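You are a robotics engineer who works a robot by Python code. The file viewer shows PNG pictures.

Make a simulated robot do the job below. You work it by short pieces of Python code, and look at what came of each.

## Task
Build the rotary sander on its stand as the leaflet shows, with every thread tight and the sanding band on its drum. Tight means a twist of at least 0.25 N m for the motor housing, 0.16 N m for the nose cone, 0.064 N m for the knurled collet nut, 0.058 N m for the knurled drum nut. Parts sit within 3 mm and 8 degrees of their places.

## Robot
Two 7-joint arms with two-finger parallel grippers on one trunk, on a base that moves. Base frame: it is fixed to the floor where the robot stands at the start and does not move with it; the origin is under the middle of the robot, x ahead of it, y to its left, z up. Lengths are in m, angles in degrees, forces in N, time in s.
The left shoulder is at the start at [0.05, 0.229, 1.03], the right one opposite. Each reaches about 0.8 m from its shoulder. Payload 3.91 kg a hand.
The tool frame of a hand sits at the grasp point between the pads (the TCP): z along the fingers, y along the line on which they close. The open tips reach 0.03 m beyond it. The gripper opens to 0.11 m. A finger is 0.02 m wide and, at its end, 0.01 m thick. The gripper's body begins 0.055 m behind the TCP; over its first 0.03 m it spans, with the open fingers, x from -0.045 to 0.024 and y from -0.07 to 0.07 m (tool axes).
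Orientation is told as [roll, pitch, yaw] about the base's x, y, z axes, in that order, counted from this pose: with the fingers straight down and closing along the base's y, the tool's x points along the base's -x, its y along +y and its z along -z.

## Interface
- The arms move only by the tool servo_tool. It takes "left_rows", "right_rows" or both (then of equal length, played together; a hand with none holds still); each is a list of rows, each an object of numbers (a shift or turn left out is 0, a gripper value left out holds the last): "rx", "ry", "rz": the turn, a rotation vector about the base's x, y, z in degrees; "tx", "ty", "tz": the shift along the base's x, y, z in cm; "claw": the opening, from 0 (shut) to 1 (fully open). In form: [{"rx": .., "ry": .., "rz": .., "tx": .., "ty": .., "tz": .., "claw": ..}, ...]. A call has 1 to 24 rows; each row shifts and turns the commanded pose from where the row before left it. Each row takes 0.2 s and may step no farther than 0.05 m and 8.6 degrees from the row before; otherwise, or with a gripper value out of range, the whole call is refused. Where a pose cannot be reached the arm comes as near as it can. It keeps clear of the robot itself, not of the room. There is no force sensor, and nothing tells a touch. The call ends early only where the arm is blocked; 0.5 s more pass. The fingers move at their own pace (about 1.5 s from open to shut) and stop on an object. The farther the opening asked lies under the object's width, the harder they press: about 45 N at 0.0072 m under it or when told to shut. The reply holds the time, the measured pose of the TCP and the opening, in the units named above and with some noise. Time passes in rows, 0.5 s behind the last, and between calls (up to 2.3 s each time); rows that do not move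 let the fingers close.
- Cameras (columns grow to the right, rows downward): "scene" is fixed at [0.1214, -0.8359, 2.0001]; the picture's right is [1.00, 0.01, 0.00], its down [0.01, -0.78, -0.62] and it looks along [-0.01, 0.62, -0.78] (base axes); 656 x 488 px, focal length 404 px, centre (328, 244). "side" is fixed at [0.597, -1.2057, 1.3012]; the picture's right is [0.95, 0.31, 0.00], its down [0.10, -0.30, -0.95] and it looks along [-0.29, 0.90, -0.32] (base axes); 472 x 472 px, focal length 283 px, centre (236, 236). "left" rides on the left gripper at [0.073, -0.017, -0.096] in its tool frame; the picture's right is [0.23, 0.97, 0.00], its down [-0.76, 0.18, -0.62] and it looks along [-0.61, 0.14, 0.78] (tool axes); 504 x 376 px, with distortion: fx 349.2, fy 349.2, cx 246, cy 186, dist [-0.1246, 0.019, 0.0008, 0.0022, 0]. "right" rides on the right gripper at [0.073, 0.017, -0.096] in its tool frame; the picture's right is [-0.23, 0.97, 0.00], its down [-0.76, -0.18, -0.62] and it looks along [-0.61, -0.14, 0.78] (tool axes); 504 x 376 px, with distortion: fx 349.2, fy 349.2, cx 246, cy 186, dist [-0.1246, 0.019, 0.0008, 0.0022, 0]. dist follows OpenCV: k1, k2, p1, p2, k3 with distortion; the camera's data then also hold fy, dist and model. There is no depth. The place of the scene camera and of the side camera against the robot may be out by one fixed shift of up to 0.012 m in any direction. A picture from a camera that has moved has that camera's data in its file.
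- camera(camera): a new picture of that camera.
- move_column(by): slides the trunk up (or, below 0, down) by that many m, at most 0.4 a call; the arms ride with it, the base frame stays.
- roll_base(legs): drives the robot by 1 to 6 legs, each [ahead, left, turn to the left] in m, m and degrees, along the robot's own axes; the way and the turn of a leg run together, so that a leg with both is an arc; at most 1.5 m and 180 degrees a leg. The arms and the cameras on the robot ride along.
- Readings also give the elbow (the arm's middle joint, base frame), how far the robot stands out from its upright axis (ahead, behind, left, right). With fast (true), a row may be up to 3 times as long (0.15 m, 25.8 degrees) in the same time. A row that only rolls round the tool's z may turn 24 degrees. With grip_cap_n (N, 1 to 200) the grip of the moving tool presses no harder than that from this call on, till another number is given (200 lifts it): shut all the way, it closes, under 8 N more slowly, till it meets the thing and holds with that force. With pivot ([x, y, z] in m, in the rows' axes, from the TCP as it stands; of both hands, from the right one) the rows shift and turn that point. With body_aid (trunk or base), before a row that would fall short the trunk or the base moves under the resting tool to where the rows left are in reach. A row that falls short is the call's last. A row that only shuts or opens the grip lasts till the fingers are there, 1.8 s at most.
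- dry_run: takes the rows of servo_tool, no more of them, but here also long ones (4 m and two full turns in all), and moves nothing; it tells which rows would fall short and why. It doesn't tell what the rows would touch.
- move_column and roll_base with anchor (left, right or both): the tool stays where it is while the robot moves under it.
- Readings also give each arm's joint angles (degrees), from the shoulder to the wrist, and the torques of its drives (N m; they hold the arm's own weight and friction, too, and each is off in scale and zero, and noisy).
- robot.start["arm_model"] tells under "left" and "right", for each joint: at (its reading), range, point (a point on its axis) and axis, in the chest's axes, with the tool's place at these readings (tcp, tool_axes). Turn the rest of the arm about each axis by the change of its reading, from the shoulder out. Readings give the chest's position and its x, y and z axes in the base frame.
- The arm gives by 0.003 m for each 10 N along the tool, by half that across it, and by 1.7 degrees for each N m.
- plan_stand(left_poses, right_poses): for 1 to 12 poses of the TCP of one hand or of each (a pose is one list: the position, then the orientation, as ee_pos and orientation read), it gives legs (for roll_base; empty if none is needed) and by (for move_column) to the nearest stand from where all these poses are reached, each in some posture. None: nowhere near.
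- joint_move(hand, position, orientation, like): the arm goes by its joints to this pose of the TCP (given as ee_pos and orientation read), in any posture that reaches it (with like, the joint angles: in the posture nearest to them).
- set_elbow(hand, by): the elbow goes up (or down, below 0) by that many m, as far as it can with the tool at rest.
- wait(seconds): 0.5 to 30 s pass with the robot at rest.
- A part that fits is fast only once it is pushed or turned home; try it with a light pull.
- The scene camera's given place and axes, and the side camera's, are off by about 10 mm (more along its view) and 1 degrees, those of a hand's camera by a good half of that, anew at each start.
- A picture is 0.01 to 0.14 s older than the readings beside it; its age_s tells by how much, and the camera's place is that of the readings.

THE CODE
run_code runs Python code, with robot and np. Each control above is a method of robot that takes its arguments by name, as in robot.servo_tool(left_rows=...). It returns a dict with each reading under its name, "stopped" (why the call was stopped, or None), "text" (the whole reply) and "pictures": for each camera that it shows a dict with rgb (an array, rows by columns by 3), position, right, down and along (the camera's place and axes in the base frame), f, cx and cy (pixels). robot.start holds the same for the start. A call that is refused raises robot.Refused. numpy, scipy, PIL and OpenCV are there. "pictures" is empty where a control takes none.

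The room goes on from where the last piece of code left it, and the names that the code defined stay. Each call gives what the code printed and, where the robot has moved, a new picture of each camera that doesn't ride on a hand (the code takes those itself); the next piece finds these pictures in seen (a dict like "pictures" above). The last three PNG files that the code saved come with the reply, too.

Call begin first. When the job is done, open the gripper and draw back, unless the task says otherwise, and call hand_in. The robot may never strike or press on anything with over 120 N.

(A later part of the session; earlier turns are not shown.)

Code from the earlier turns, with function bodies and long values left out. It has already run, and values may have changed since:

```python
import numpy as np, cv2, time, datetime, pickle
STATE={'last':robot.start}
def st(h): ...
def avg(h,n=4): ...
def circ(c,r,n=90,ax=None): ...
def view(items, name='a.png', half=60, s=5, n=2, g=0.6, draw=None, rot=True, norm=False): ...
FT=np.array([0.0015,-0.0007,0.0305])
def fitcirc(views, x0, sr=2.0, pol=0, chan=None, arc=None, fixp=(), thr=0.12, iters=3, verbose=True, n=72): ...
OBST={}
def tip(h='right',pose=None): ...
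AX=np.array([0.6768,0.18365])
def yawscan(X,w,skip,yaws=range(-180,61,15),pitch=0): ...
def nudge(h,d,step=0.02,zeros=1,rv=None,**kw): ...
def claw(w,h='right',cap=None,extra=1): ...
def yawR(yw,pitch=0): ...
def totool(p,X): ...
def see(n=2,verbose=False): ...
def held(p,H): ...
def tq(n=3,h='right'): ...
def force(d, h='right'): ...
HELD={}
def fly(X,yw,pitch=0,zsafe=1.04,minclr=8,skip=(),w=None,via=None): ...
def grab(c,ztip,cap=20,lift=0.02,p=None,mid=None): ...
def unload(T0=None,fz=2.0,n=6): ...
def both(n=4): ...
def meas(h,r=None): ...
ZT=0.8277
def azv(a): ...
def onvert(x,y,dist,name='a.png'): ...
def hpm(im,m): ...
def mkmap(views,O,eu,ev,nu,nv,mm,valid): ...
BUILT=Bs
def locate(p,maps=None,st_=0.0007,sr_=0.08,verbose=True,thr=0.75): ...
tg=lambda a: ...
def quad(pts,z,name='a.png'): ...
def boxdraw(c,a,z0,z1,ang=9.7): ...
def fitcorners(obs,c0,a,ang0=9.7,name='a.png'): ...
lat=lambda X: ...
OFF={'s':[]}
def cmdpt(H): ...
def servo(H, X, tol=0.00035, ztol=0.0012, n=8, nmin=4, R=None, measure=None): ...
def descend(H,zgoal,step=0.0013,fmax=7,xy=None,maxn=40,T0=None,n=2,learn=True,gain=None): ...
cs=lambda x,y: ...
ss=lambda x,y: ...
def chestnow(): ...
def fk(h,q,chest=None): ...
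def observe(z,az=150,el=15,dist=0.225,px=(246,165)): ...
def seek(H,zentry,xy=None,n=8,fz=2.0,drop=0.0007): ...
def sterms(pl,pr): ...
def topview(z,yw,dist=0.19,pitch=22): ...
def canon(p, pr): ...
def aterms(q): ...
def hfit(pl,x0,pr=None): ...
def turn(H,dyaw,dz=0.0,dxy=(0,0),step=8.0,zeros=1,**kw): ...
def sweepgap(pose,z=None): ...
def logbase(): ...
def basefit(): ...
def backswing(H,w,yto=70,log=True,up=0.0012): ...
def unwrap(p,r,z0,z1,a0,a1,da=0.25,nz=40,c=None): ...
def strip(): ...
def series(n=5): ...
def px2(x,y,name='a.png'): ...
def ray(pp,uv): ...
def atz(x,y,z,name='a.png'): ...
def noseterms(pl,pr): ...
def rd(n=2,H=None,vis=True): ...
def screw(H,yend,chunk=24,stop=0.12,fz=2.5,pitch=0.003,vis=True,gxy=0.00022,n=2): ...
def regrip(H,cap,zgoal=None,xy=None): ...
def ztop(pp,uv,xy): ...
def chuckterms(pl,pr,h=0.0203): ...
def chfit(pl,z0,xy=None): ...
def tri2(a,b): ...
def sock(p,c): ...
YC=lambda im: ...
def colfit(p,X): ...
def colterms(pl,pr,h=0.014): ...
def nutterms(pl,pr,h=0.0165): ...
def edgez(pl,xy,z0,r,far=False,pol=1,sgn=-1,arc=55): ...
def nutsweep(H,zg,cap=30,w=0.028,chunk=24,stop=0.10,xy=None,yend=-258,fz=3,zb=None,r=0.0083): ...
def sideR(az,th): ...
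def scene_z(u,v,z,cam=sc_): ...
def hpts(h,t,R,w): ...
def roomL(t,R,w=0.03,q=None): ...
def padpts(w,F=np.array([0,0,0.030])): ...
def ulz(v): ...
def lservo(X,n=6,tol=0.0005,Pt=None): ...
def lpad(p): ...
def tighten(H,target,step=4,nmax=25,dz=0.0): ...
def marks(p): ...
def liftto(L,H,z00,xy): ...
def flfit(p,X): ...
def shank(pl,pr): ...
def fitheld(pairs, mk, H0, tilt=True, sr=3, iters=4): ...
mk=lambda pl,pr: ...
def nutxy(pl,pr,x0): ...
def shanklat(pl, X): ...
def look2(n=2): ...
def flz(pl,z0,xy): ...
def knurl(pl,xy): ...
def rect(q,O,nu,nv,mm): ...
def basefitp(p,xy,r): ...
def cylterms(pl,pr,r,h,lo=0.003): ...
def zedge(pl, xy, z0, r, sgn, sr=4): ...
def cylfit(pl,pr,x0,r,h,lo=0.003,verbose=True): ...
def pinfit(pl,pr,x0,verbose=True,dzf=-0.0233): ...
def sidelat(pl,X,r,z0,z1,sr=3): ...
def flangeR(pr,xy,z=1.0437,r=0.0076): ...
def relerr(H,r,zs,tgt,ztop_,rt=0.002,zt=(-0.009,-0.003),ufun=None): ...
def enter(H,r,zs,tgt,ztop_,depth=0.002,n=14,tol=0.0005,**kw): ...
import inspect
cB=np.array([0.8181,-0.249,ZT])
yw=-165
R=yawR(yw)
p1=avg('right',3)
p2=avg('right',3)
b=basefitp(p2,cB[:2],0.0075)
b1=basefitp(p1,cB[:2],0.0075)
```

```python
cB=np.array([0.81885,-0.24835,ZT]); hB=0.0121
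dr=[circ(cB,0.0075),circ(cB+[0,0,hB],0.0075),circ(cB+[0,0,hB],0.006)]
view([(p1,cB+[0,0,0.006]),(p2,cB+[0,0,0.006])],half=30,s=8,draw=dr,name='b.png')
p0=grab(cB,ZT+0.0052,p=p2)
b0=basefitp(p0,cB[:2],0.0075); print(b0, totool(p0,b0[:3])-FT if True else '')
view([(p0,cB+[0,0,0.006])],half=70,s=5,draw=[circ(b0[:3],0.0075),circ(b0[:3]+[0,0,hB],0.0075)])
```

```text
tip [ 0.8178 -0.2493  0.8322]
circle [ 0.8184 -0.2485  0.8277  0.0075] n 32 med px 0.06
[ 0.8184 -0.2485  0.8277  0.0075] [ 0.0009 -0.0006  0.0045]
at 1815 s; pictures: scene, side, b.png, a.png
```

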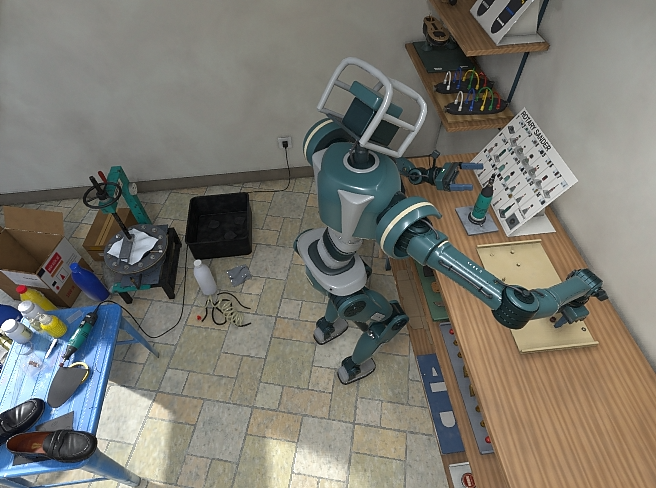

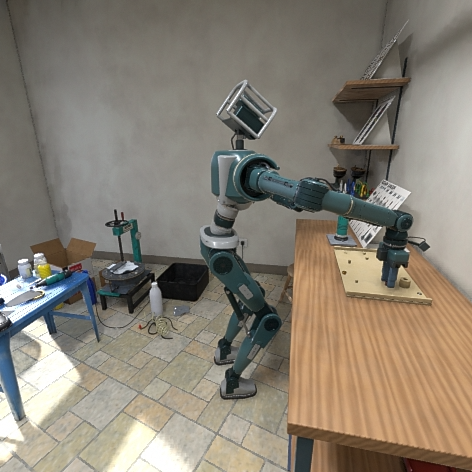

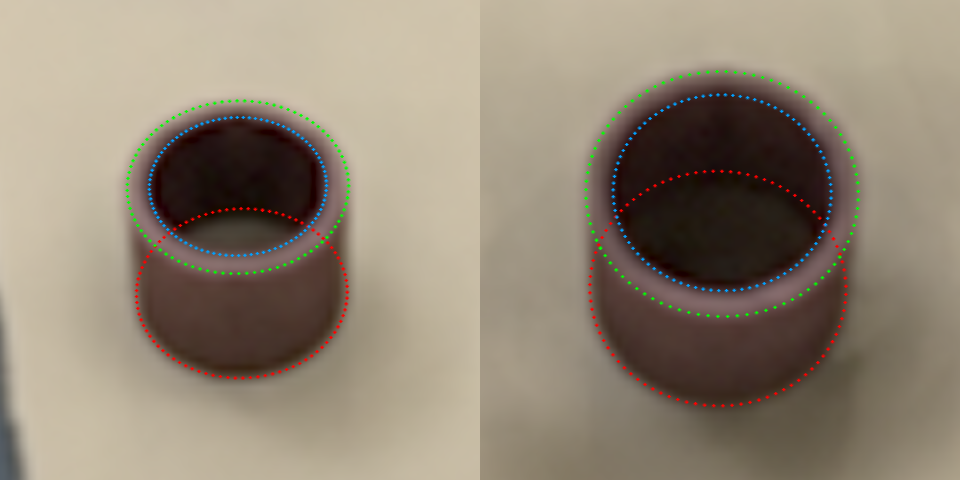

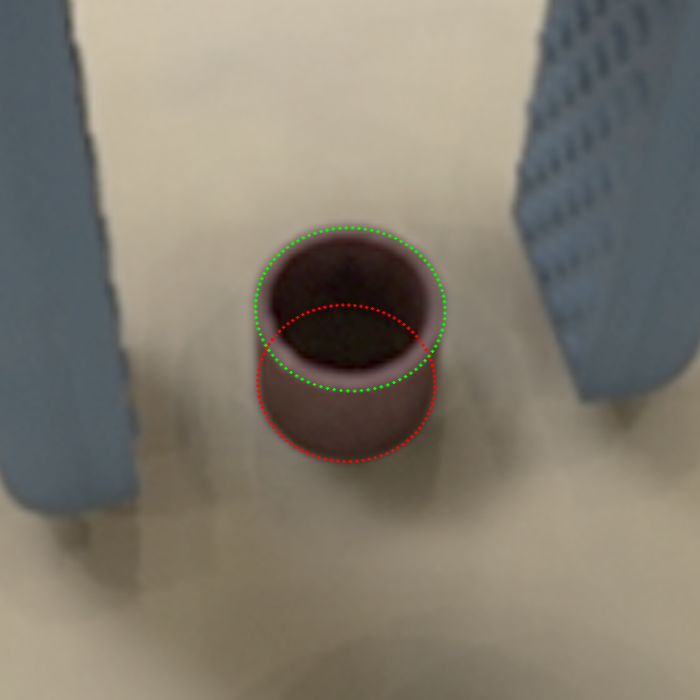

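```python
claw(0.0,cap=15,extra=3); print(st() if False else '', meas('right') if False else '')
p3=avg('right',2); b3=basefitp(p3,cB[:2],0.0075); Hb=totool(p3,b3[:3]); print('Hb',Hb,Hb-FT)
nudge('right',[0,0,0.03],step=0.01)
p4=avg('right',3)
X=held(p4,Hb)
view([(p4,X+[0,0,0.006])],half=50,s=6,draw=[circ(X,0.0075),circ(X+[0,0,hB],0.0075),circ(X+[0,0,hB],0.006)])
print(STATE['last'].get('right_opening'), [k for k in STATE['last'].keys()])
```

```text
circle [ 0.8185 -0.2496  0.8277  0.0075] n 27 med px 0.14
Hb [ 0.0021 -0.0005  0.0351] [0.0006 0.0002 0.0046]
None ['stopped', 'text', 't', 'left_ee_pos', 'left_orientation', 'left_gripper_width', 'left_joint angles', 'left_joint torques', 'left_elbow', 'right_ee_pos', 'right_orientation', 'right_gripper_width', 'right_joint angles', 'right_joint torques', 'right_elbow', "right joints allow a turn about the tool's z of", 'trunk travel left (down, up)', 'robot x, y, heading', 'stands out', 'chest position', 'chest axes', 'pictures']
at 1819 s; pictures: scene, side, a.png
```

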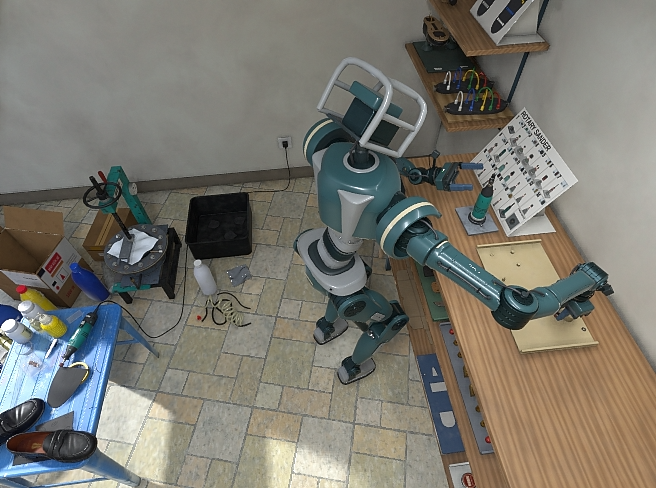

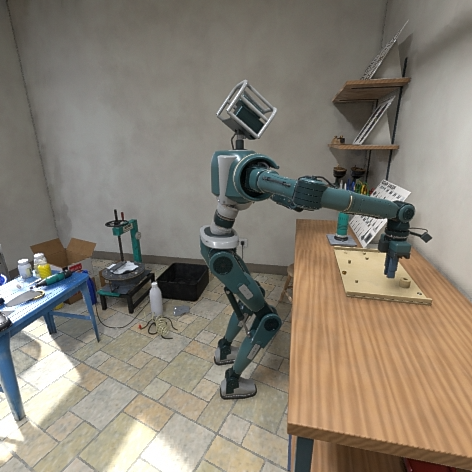

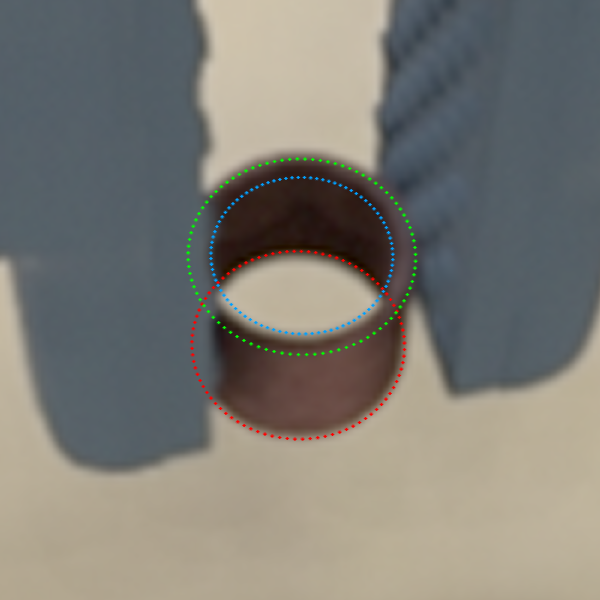

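```python
print(STATE['last']['right_gripper_width'])
del OBST['band']
HELD['right']=[(Hb,0.0075,0,hB)]
NXd=np.array([0.6764,0.1836])
Rr=yawR(-210); off=Rr@(Hb-FT)
fly(np.array([NXd[0]-off[0],NXd[1]-off[1],1.078]),-210,zsafe=1.12,minclr=3)
pl,pr=both()
X=held(pr,Hb); print(X)
Xf=cylfit(pl,pr,X,0.0075,hB); print(Xf, totool(pr,Xf)-Hb)
view([(pl,X+[0,0,-0.008]),(pr,X+[0,0,-0.004])],half=55,s=5,rot=False,draw=[circ(Xf,0.0075),circ(Xf+[0,0,hB],0.0075),circ(np.r_[NXd,1.0565],0.0058)])
```

```text
0.0144
right t 1825.4 pos [0.6735 0.1836 1.1085] ori [0.2, 0.3, 150.1] w 0.0144 err mm [0. 0. 0.] deg [-0.3 -0.2  0.1] q [109.0, 24.7, -92.0, 79.4, -74.3, 99.3, 115.5]
 loc [0, 40] corr mm [-1.35 -1.56 -0.1 ] deg [-0.04 -0.   -0.12] med px 0.09
 loc [41, 64] corr mm [-1.1  -0.17  0.29] deg [ 0.03  0.1  -0.03] med px 0.21
[0.6742 0.1825 1.0738]
fit [0.6739 0.1823 1.0739] tilt [0. 0.] [(12, 0.12), (12, 0.26), (16, -0.31), (7, -0.25)]
[0.6739 0.1823 1.0739] [-0.0002  0.0004 -0.0001]
at 1825 s; pictures: scene, side, a.png
```

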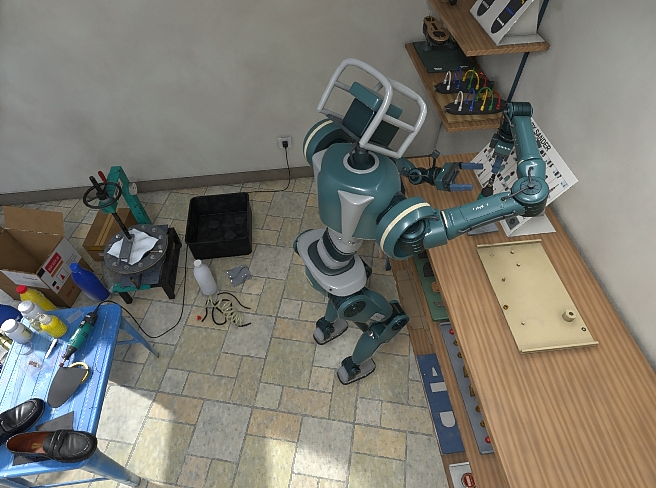

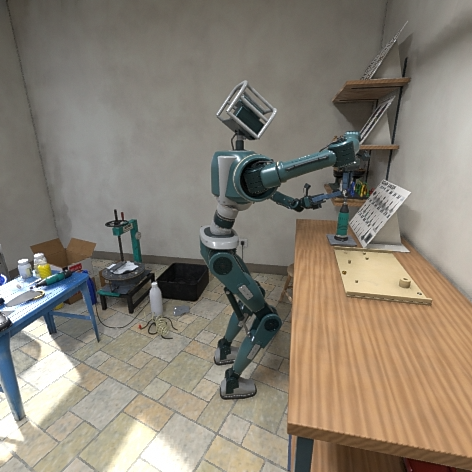

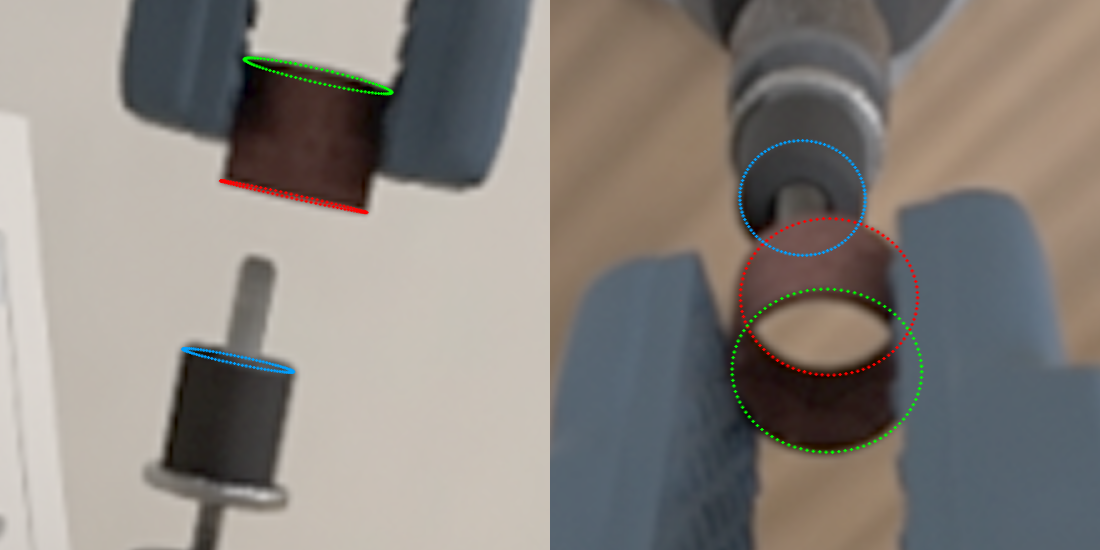

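```python
Hb=totool(pr,Xf)
HELD['right']=[(Hb,0.0075,0,hB)]
e=np.r_[NXd,1.0705]-Xf
nudge('right',e,step=0.004)
pl,pr=look2(); X=held(pr,Hb); print(X)
e=np.r_[NXd,1.061]-X
nudge('right',[e[0],e[1],e[2]],step=0.004)
T0=tq(4); STATE['T0']=T0
e,pl,pr,g=relerr(Hb,0.0075,(0.0007,0.003),NXd,1.0565,rt=0.0058)
print(ulz(e)*1000,g)
X=held(pr,Hb)
view([(pl,X+[0,0,-0.002]),(pr,X+[0,0,-0.002])],half=45,s=6,rot=False,draw=[circ(X,0.0075),circ(np.r_[g[:2],1.0437],0.0076),circ(np.r_[g[:2],1.0565],0.0058)])
```

```text
[0.677  0.1843 1.0705]
[ 0.0422 -0.6303 -3.6744] [0.6759 0.1842 1.0565]
at 1829 s; pictures: scene, side, a.png
```

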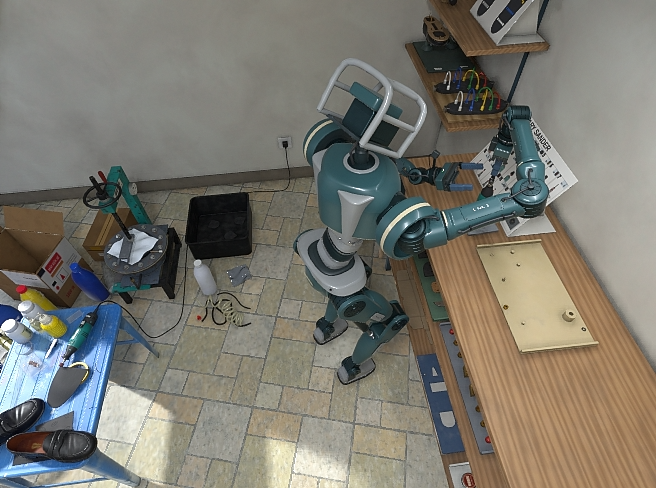

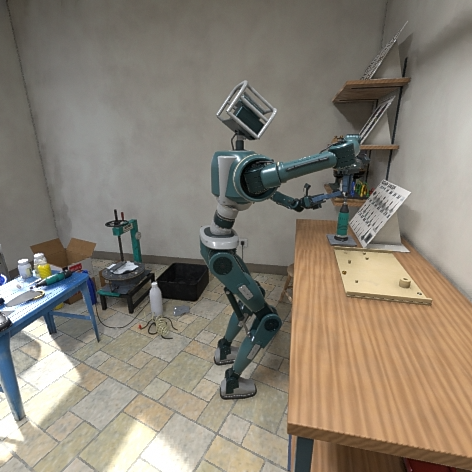

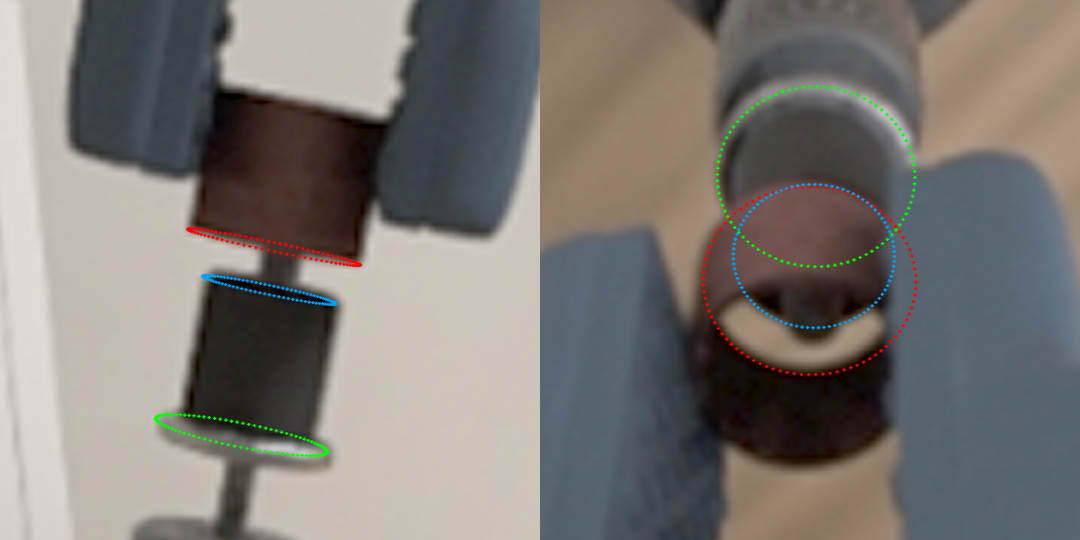

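```python
ok,pl,pr=enter(Hb,0.0075,(0.0007,0.003),g[:2],1.0565,depth=0.002,n=10,tol=0.0005,rt=0.0058)
X=held(pr,Hb); print(ok,X)
view([(pl,X+[0,0,-0.002]),(pr,X+[0,0,-0.002])],half=45,s=6,rot=False)
```

```text
err ulz [ 0.04 -0.64 -3.71] tgt [-0.98  0.6 ] F [ 0.1 -0.  -0.2]
err ulz [ 0.27  0.35 -1.63] tgt [-0.33  0.  ] F [ 0.  -0.1 -0.2]
err ulz [-1.17  0.24  1.39] tgt [-1.4   0.92] F [ 0.2  0.1 -0.2]
err ulz [-3.67  1.86  2.38] tgt [-3.05  3.13] F [ 0.1  0.1 -0.3]
in
True [0.6759 0.1833 1.0541]
at 1832 s; pictures: scene, side, a.png
```

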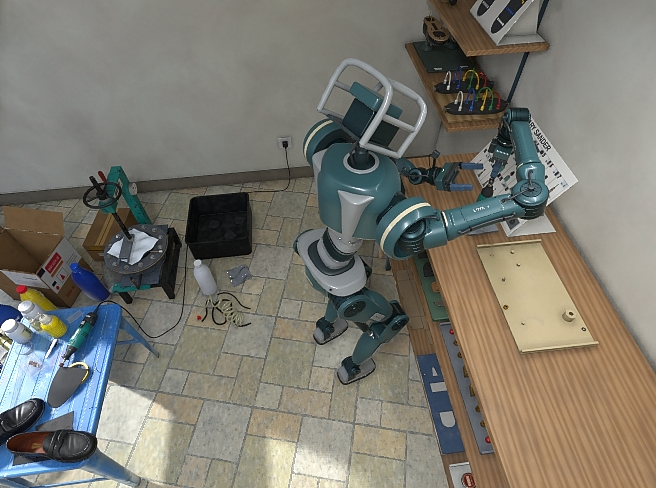

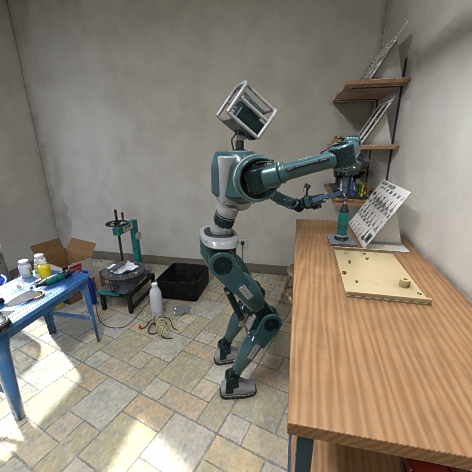

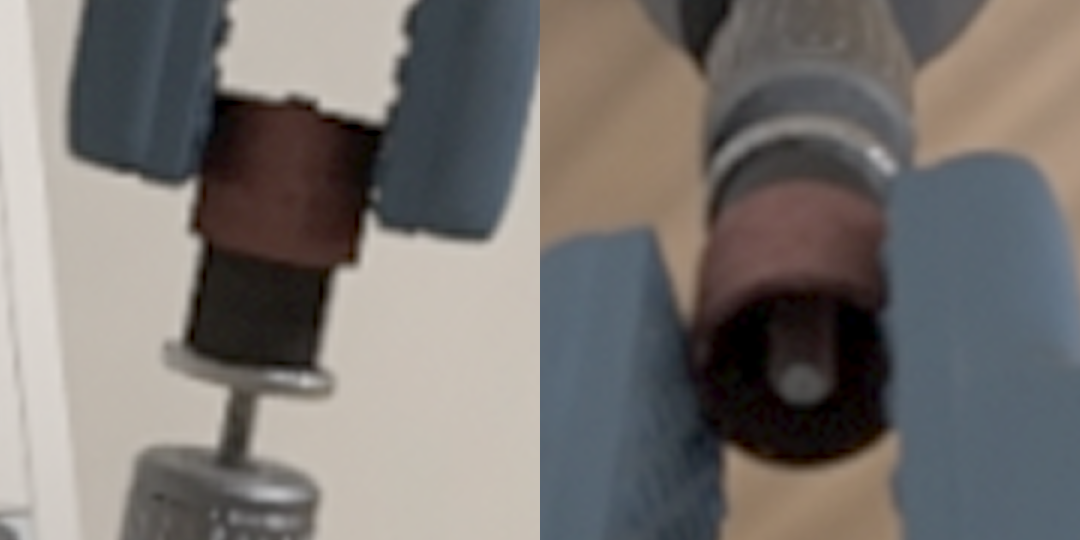

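```python
p=see(); print(held(p,Hb), cmdpt(Hb))
OFF['o']=held(p,Hb)-cmdpt(Hb); OFF['n']=2
descend(Hb,1.040,step=0.002,fmax=5,xy=(0.6763,0.1836))
pl,pr=both()
print(held(pr,Hb), force(tq(3)-T0))
view([(pl,np.array([0.6764,0.1836,1.05])),(pr,np.array([0.6764,0.1836,1.05]))],half=45,s=6,rot=False,name='a.png')
```

```text
[0.676  0.1833 1.0541] [0.6765 0.1834 1.0536]
  at [-0.33 -0.3 ] z 1.05419 lag 0.0 F [0. 0. 0.] w 0.0144
  at [-0.26  0.76] z 1.05212 lag -0.1 F [ 0.1 -0.  -0.5] w 0.0144
  at [-0.25 -0.4 ] z 1.04996 lag -0.2 F [ 0.2  0.1 -0.5] w 0.0144
  at [-0.18 -0.32] z 1.04693 lag -1.3 F [ 0.2  0.1 -0. ] w 0.0144
  at [-1.27  1.09] z 1.04557 lag -0.6 F [ 0.1  0.1 -0.2] w 0.0144
  at [-0.46  1.06] z 1.04433 lag 0.1 F [ 0.1  0.  -2.5] w 0.0144
  at [-0.9  0.2] z 1.04421 lag 2.0 F [ 0.1 -0.  -6.5] w 0.0144
  blocked
 loc [0, 38] corr mm [-1.29 -1.47 -0.1 ] deg [-0.03  0.01 -0.13] med px 0.11
 loc [51, 48] corr mm [-1.27  0.1   0.  ] deg [ 0.01  0.08 -0.04] med px 0.17
[0.6754 0.1838 1.0442] [ 0.0891 -0.056  -6.4643]
at 1841 s; pictures: scene, side, a.png
```

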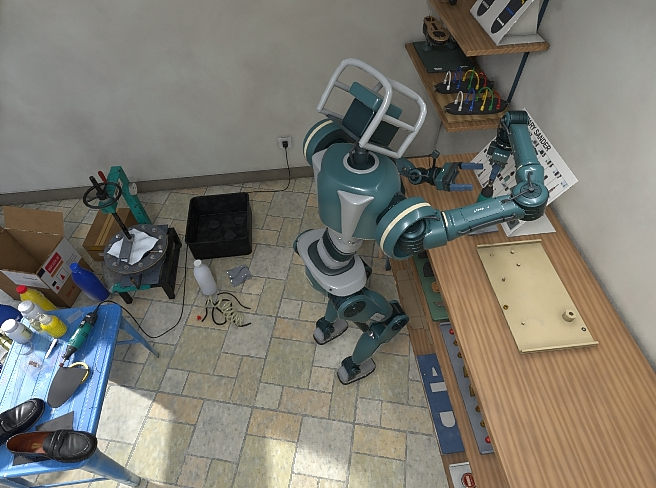

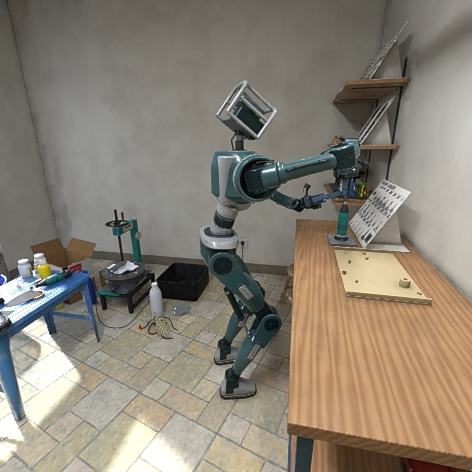

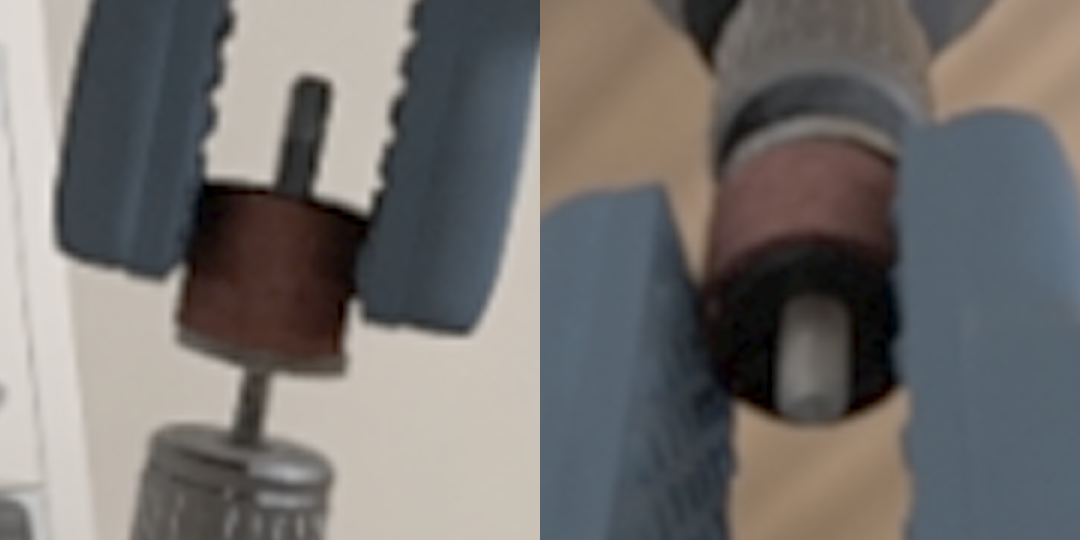

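```python
unload(fz=2.0)
claw(0.032); HELD['right']=[]
nudge('right',[0,0,0.06],step=0.015)
BUILT.append((0.0078,1.044,1.057))
pl,pr=both()
view([(pl,np.array([0.6764,0.1836,1.05]))],half=60,s=6,rot=False,name='a.png')
cW=np.array([0.9044,-0.2814,ZT])
yawscan(cW+[0,0,0.001],0.03,('washer',))
```

```text
unload F [ 0.1 -0.1 -6.4]
  unload F [ 0.1  0.  -4.6]
  unload F [ 0.1 -0.1 -2.9]
 loc [0, 38] corr mm [-1.36 -1.64 -0.08] deg [-0.03 -0.01 -0.13] med px 0.09
 loc [37, 31] corr mm [-1.62  0.11 -0.07] deg [ 0.02  0.14 -0.01] med px 0.21
-180 [(9.5, 'fing', 'arm'), (18.9, 'fing', 'rim1'), (19.4, 'fing', 'rim2')] ik 0.0 [  81.   61. -101.   39.  -78.   75.    6.]
-165 [(5.3, 'fing', 'arm'), (18.4, 'fing', 'rim3'), (18.9, 'fing', 'rim4')] ik 0.0 [  81.   61. -101.   38.  -78.   75.   -9.]
-150 [(6.3, 'fing', 'arm'), (18.1, 'fing', 'rim2'), (18.5, 'fing', 'rim1')] ik 0.0 [  81.   61. -101.   38.  -78.   75.  -24.]
-135 [(6.7, 'fing', 'arm'), (19.9, 'fing', 'rim0'), (20.1, 'fing', 'rim1')] ik 0.0 [  81.   61. -101.   38.  -78.   75.  -39.]
-120 [(5.0, 'fing', 'arm'), (24.1, 'fing', 'rim0'), (25.8, 'fing', 'rim1')] ik 0.0 [  81.   61. -101.   38.  -78.   75.  -54.]
-105 [(8.0, 'fing', 'arm'), (31.2, 'fing', 'rim0'), (32.9, 'fing', 'rim1')] ik 0.0 [  81.   61. -100.   37.  -78.   75.  -69.]
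-90 [(14.6, 'fing', 'arm'), (37.4, 'fing', 'rim0'), (38.0, 'fing', 'rim1')] ik 0.0 [  81.   60. -100.   37.  -78.   75.  -85.]
-75 [(22.0, 'fing', 'arm'), (34.0, 'fing', 'rim7'), (34.5, 'fing', 'rim6')] ik 0.0 [  81.   60. -100.   37.  -78.   75. -100.]
-60 [(26.6, 'fing', 'arm'), (27.4, 'fing', 'rim6'), (27.7, 'fing', 'rim7')] ik 0.0 [  81.   60. -100.   37.  -78.   75. -115.]
-45 [(22.3, 'fing', 'rim5'), (22.9, 'fing', 'rim6'), (23.0, 'fing', 'rim4')] ik 0.0 [  81.   60. -100.   37.  -78.   75. -130.]
-30 [(19.2, 'fing', 'rim4'), (19.5, 'fing', 'rim3'), (20.3, 'fing', 'rim5')] ik 0.0 [  81.   60. -100.   37.  -78.   75. -145.]
-15 [(16.7, 'fing', 'arm'), (18.1, 'fing', 'rim2'), (18.3, 'fing', 'rim3')] ik 0.0 [  81.   60. -100.   37.  -78.   75. -160.]
0 [(9.5, 'fing', 'arm'), (18.9, 'fing', 'rim1'), (19.4, 'fing', 'rim2')] ik 0.66 [  73.   63.  -83.   42.  -90.   78. -170.]
15 [(5.3, 'fing', 'arm'), (18.4, 'fing', 'rim3'), (18.9, 'fing', 'rim4')] ik 3.45 [  80.   68.  -97.   56.  -90.   71. -170.]
30 [(6.3, 'fing', 'arm'), (18.1, 'fing', 'rim2'), (18.5, 'fing', 'rim1')] ik 6.33 [  97.   70. -123.   67.  -90.   62. -170.]
45 [(6.7, 'fing', 'arm'), (19.9, 'fing', 'rim0'), (20.1, 'fing', 'rim1')] ik 8.94 [ 111.   68. -145.   76.  -94.   52. -170.]
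60 [(5.0, 'fing', 'arm'), (24.1, 'fing', 'rim0'), (25.8, 'fing', 'rim1')] ik 11.42 [ 110.   69. -145.   82. -107.   49. -170.]
at 1847 s; pictures: scene, side, a.png
```

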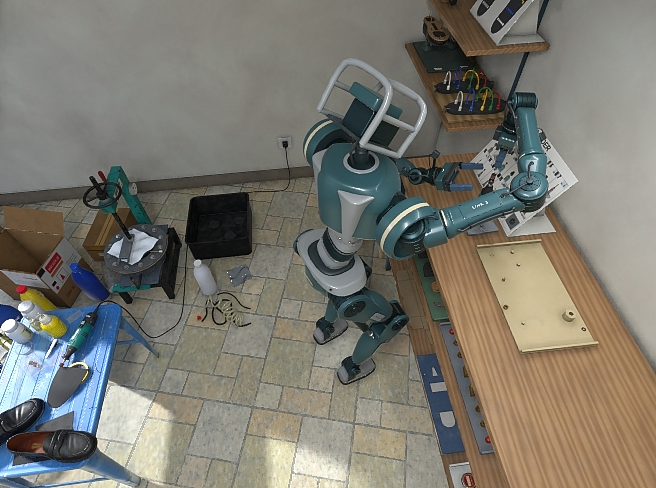

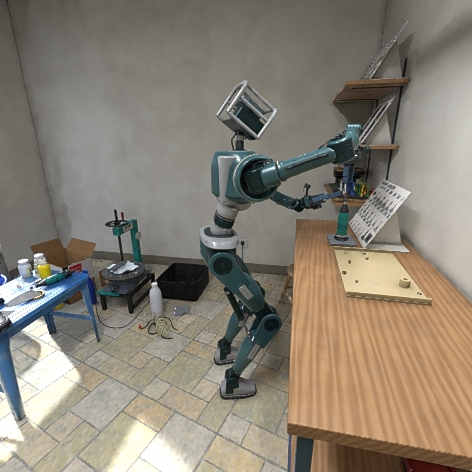

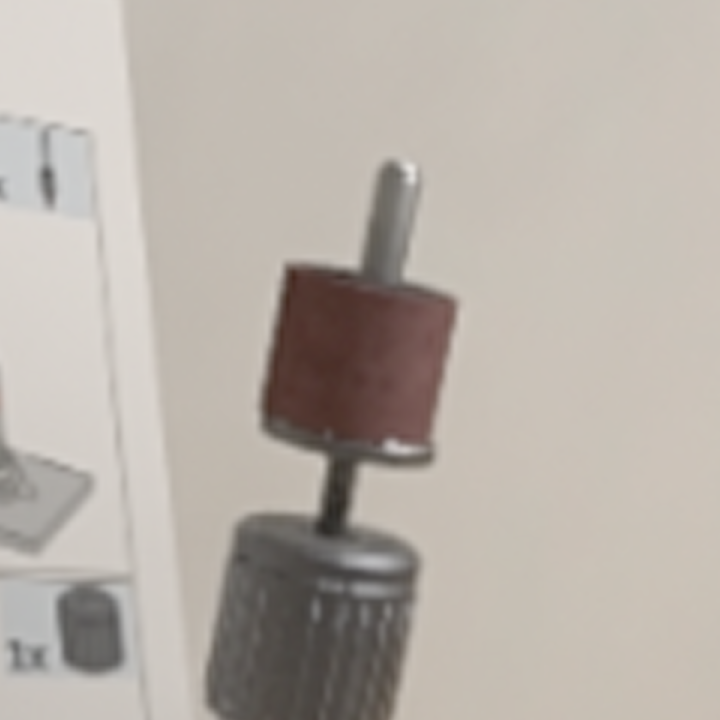

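```python
yw=-60; R=yawR(yw)
fly(cW+np.array([0,0,0.045])+R@np.array([0.065,0,0]),yw,zsafe=1.12,w=0.03,minclr=3)
p1=avg('right',4)
fly(cW+np.array([0,0,0.012]),yw,zsafe=0.91,w=0.03,minclr=3)
p2=avg('right',4)
view([(p1,cW+[0,0,0.001]),(p2,cW+[0,0,0.001])],half=35,s=8)
```

```text
right t 1855.6 pos [ 0.8725 -0.2267  0.9035] ori [0.2, 0.1, -60.0] w 0.0297 err mm [0. 0. 0.] deg [ 0.2 -0.1 -0. ] q [85.4, 68.4, -95.8, 62.2, -86.7, 80.2, -96.4]
right t 1859.9 pos [ 0.9057 -0.2819  0.8703] ori [0.5, -0.2, -60.0] w 0.0297 err mm [0. 0. 0.] deg [ 0.1 -0.5  0. ] q [78.8, 61.8, -93.5, 39.1, -82.9, 77.0, -113.3]
at 1860 s; pictures: scene, side, a.png
```

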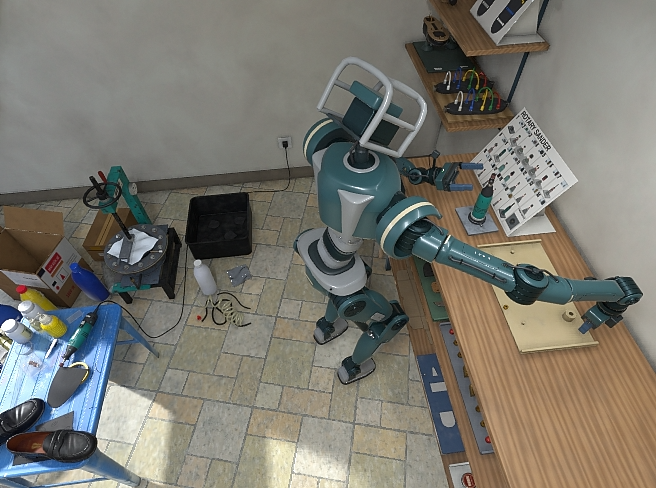

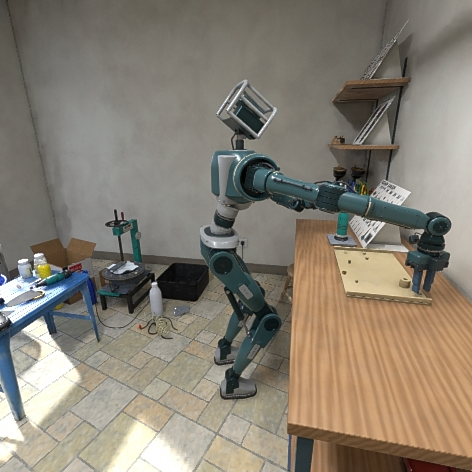

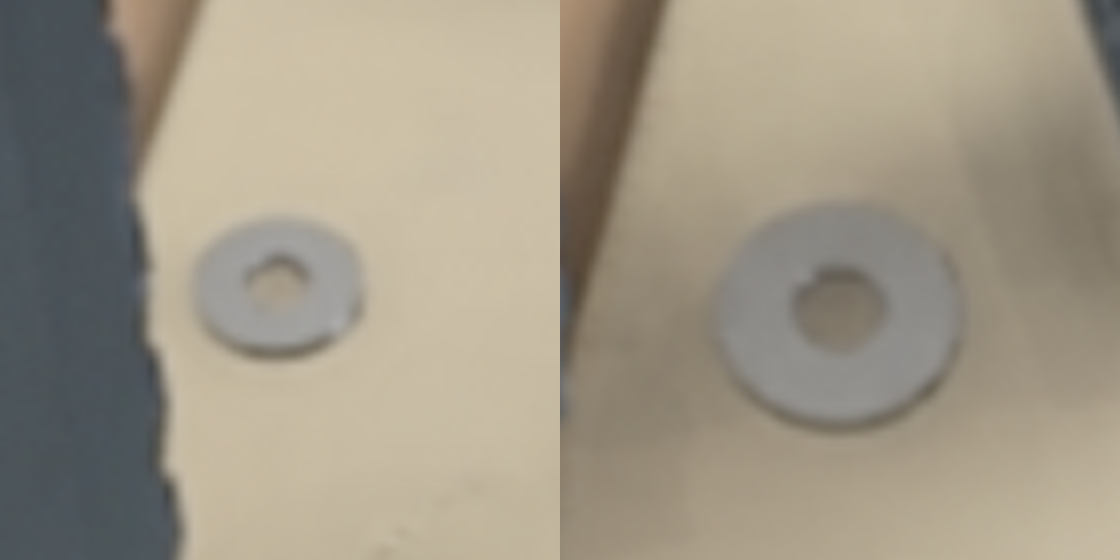

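```python
def blueness(p):
    return p
for pp in (p1,p2):
    bb=fitcirc([pp],[*cW[:2],ZT,0.0064],sr=5,arc=(0,80),fixp=(2,),pol=1); print('base',bb)
    for z in (0.0008,0.001,0.0012):
        hh=fitcirc([pp],[*bb[:2],ZT+z,0.0024],sr=2,arc=(100,180),fixp=(2,),pol=-1,verbose=False); print('hole',z,hh)
import inspect
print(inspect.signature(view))
bb=fitcirc([p2],[*cW[:2],ZT,0.0064],sr=5,arc=(0,80),fixp=(2,),pol=1)
c=bb[:3]
view([(p1,c+[0,0,0.001]),(p2,c+[0,0,0.001])],half=22,s=12,draw=[circ(c,bb[3],40),circ(c+[0,0,0.001],bb[3],40),circ(c+[0,0,0.001],0.0024,24)])
```

```text
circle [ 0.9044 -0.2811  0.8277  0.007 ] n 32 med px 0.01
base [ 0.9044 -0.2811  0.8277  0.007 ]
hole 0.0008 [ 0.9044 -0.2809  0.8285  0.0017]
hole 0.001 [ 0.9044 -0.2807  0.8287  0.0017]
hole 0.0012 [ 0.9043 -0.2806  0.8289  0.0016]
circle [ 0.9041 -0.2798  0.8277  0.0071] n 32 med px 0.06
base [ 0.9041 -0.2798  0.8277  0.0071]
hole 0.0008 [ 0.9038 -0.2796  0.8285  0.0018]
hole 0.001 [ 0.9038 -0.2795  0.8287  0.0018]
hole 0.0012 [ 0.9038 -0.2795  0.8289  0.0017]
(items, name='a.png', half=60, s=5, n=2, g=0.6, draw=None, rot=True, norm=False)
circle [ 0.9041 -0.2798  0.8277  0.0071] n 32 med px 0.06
at 1860 s; pictures: a.png
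```

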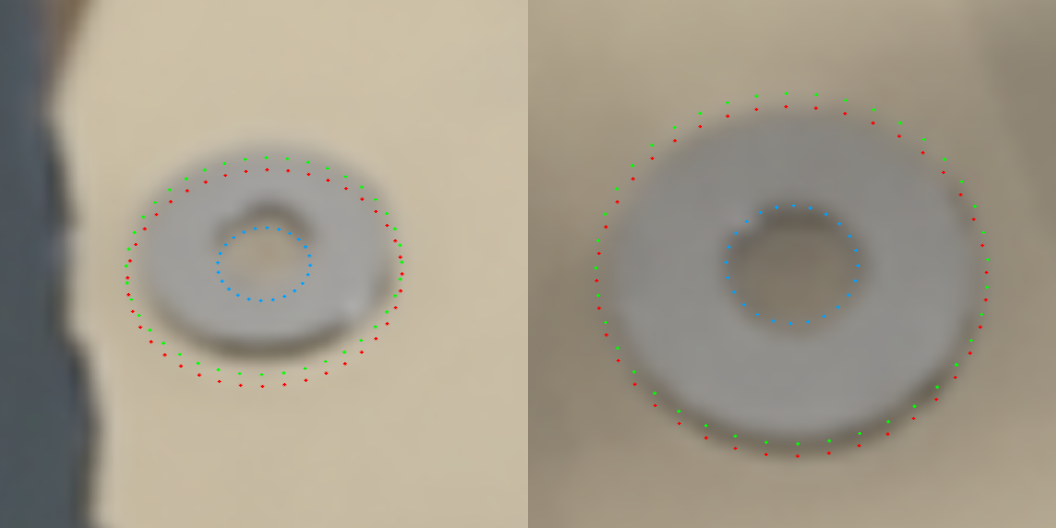

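```python
rW=0.00665
bb=basefitp(p2,cW[:2],rW); cW=bb[:3].copy()
claw(0.024)
p2=avg('right',2); bb=basefitp(p2,cW[:2],rW); cW=bb[:3].copy()
e=cW+[0,0,0.0052]-tip(pose=p2['tcp'])
nudge('right',e,step=0.003)
p0=avg('right',3); bb=basefitp(p0,cW[:2],rW); cW=bb[:3].copy()
print('rel',totool(p0,cW)-FT, tip(pose=p0['tcp']))
T0=tq(4); STATE['T0']=T0
print(STATE['last']['right_orientation'])
view([(p0,cW+[0,0,0.001])],half=60,s=6,draw=[circ(cW,rW,40)])
```

```text
circle [ 0.9039 -0.2793  0.8277  0.0066] n 32 med px 0.13
circle [ 0.9039 -0.2792  0.8277  0.0066] n 31 med px 0.12
circle [ 0.9038 -0.2808  0.8277  0.0066] n 30 med px 0.25
rel [-0.0003 -0.0024  0.0049] [ 0.9056 -0.2794  0.8326]
[0.5, -0.2, -60.0]
at 1863 s; pictures: scene, side, a.png
```

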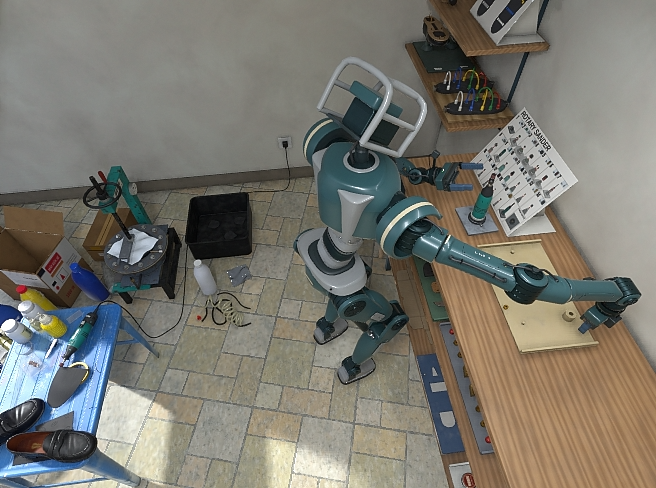

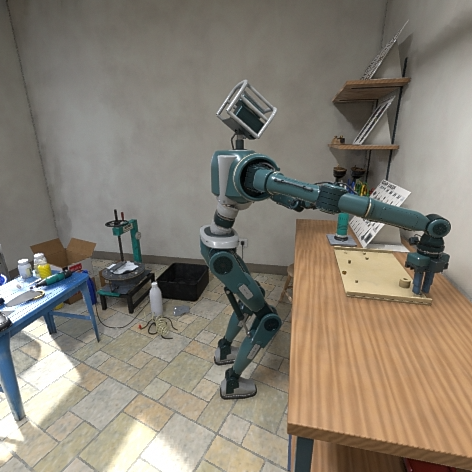

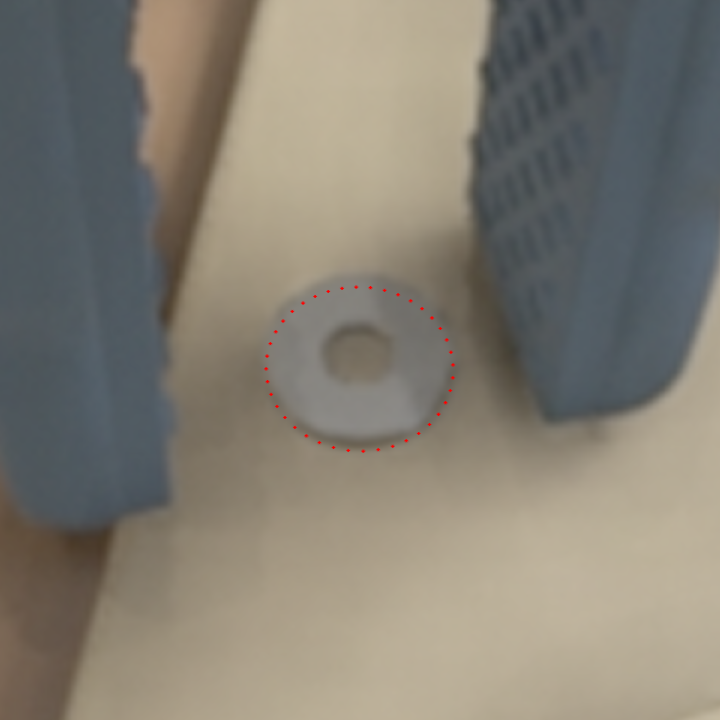

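```python
def wrel(n=3):
    p=avg('right',n); b=fitcirc([p],[*cW[:2],ZT,rW],sr=5,arc=(0,80),fixp=(2,3),pol=1,verbose=False); return p,b[:3],totool(p,b[:3])-FT
Rw=yawR(-60)
nudge('right',Rw@np.array([-0.0003,-0.0022,0]),step=0.003)
p0,cW,rel=wrel(); print('rel',rel)
claw(0.0205)
p0,cW,rel=wrel(); print('rel',rel,tip(pose=p0['tcp']))
T0=tq(4); STATE['T0']=T0
for i in range(7):
    d=Rw@np.array([rel[0]*0.4,rel[1]*0.4,0]); d[2]=-0.0011
    nudge('right',d,step=0.003)
    F=force(tq(3)-T0); p0,cW,rel=wrel(2)
    print(i,'F',F.round(1),'rel',(rel*1000).round(2),'tip',tip(pose=p0['tcp']))
    if F[2]<-1.2: break
view([(p0,cW+[0,0,0.001])],half=60,s=6,draw=[circ(cW,rW,40)])
```

```text
rel [ 0.0002 -0.0007  0.005 ]
rel [ 0.0009 -0.0005  0.0049] [ 0.9045 -0.2809  0.8326]
0 F [ 0.2 -0.  -0.2] rel [0.32 0.26 2.55] tip [ 0.9038 -0.28    0.8302]
1 F [ 0.  -0.1  0.1] rel [ 0.88 -0.58  1.41] tip [ 0.9048 -0.2804  0.8291]
2 F [0.1 0.1 0. ] rel [-0.8  -0.31  1.18] tip [ 0.9042 -0.2794  0.8289]
3 F [-0.1  0.3 -0.8] rel [-0.56 -0.2   0.43] tip [ 0.9036 -0.2799  0.8281]
4 F [-0.  -1.4 -2.3] rel [-0.87 -0.18  1.11] tip [ 0.9037 -0.28    0.8288]
at 1873 s; pictures: scene, side, a.png
```

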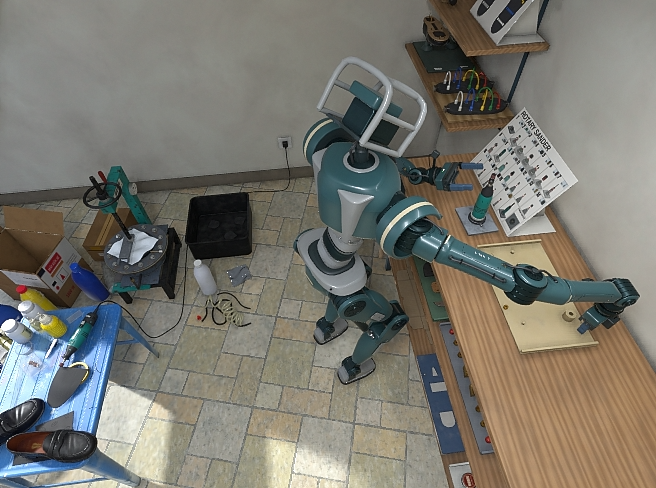

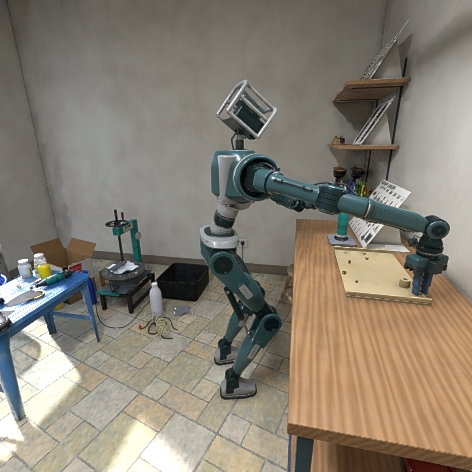

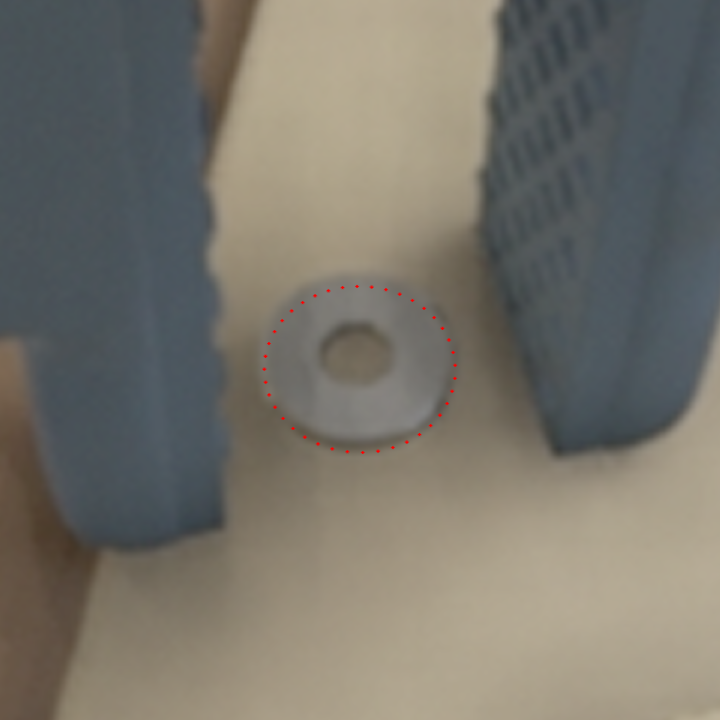

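```python
claw(0.0,cap=10,extra=4)
print('w',STATE['last']['right_gripper_width'], force(tq(3)-T0))
p0,cW2,rel=wrel(3); print(rel)
view([(p0,cW+[0,0,0.001])],half=45,s=8,draw=[circ(cW2,rW,40)])
```

```text
w 0.0122 [-0.3436  0.0972 -1.8742]
[-0.0023  0.0001  0.0001]
at 1876 s; pictures: scene, side, a.png
```

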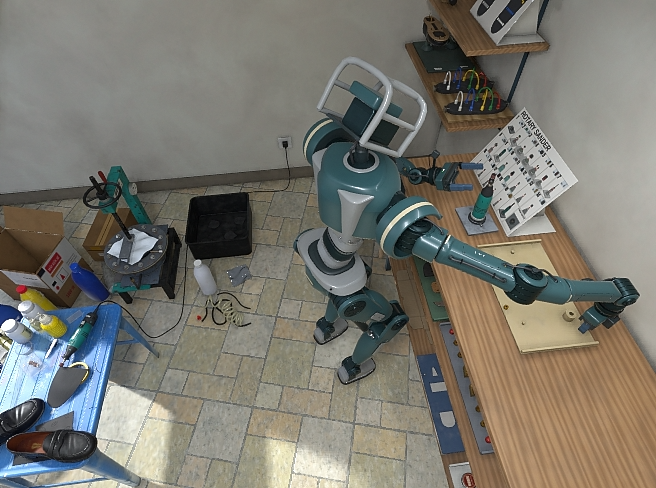

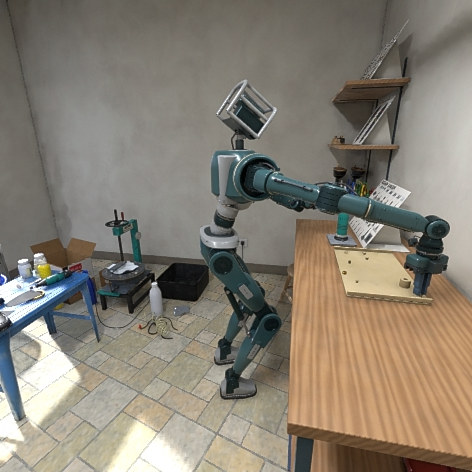

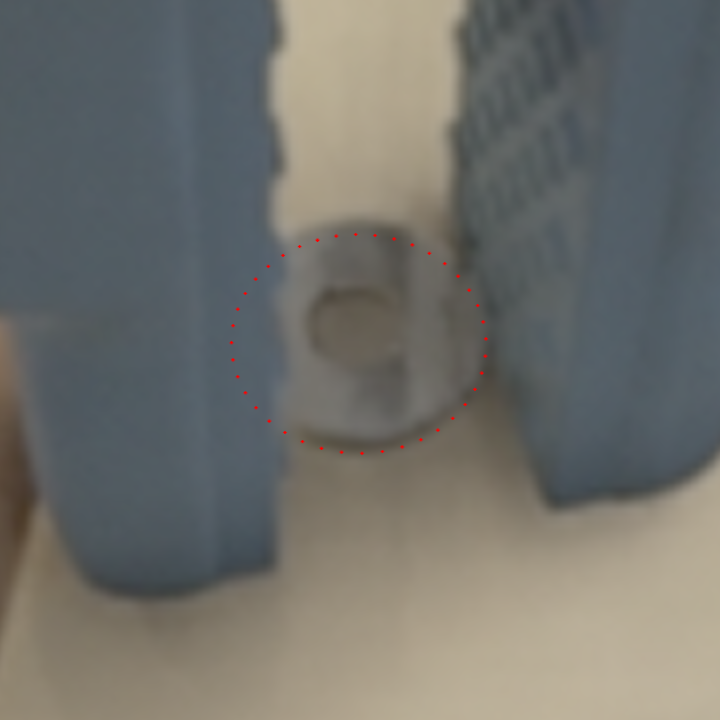

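```python
pg=p0
nudge('right',[0,0,0.006],step=0.002)
pa=avg('right',3); print('w',STATE['last']['right_gripper_width'])
Hw=totool(pg,cW2)
X=held(pa,Hw)
view([(pg,cW2+[0,0,0.001]),(pa,X+[0,0,0.001])],half=35,s=8,draw=None,n=2)
```

```text
w 0.0122
at 1877 s; pictures: scene, side, a.png
```

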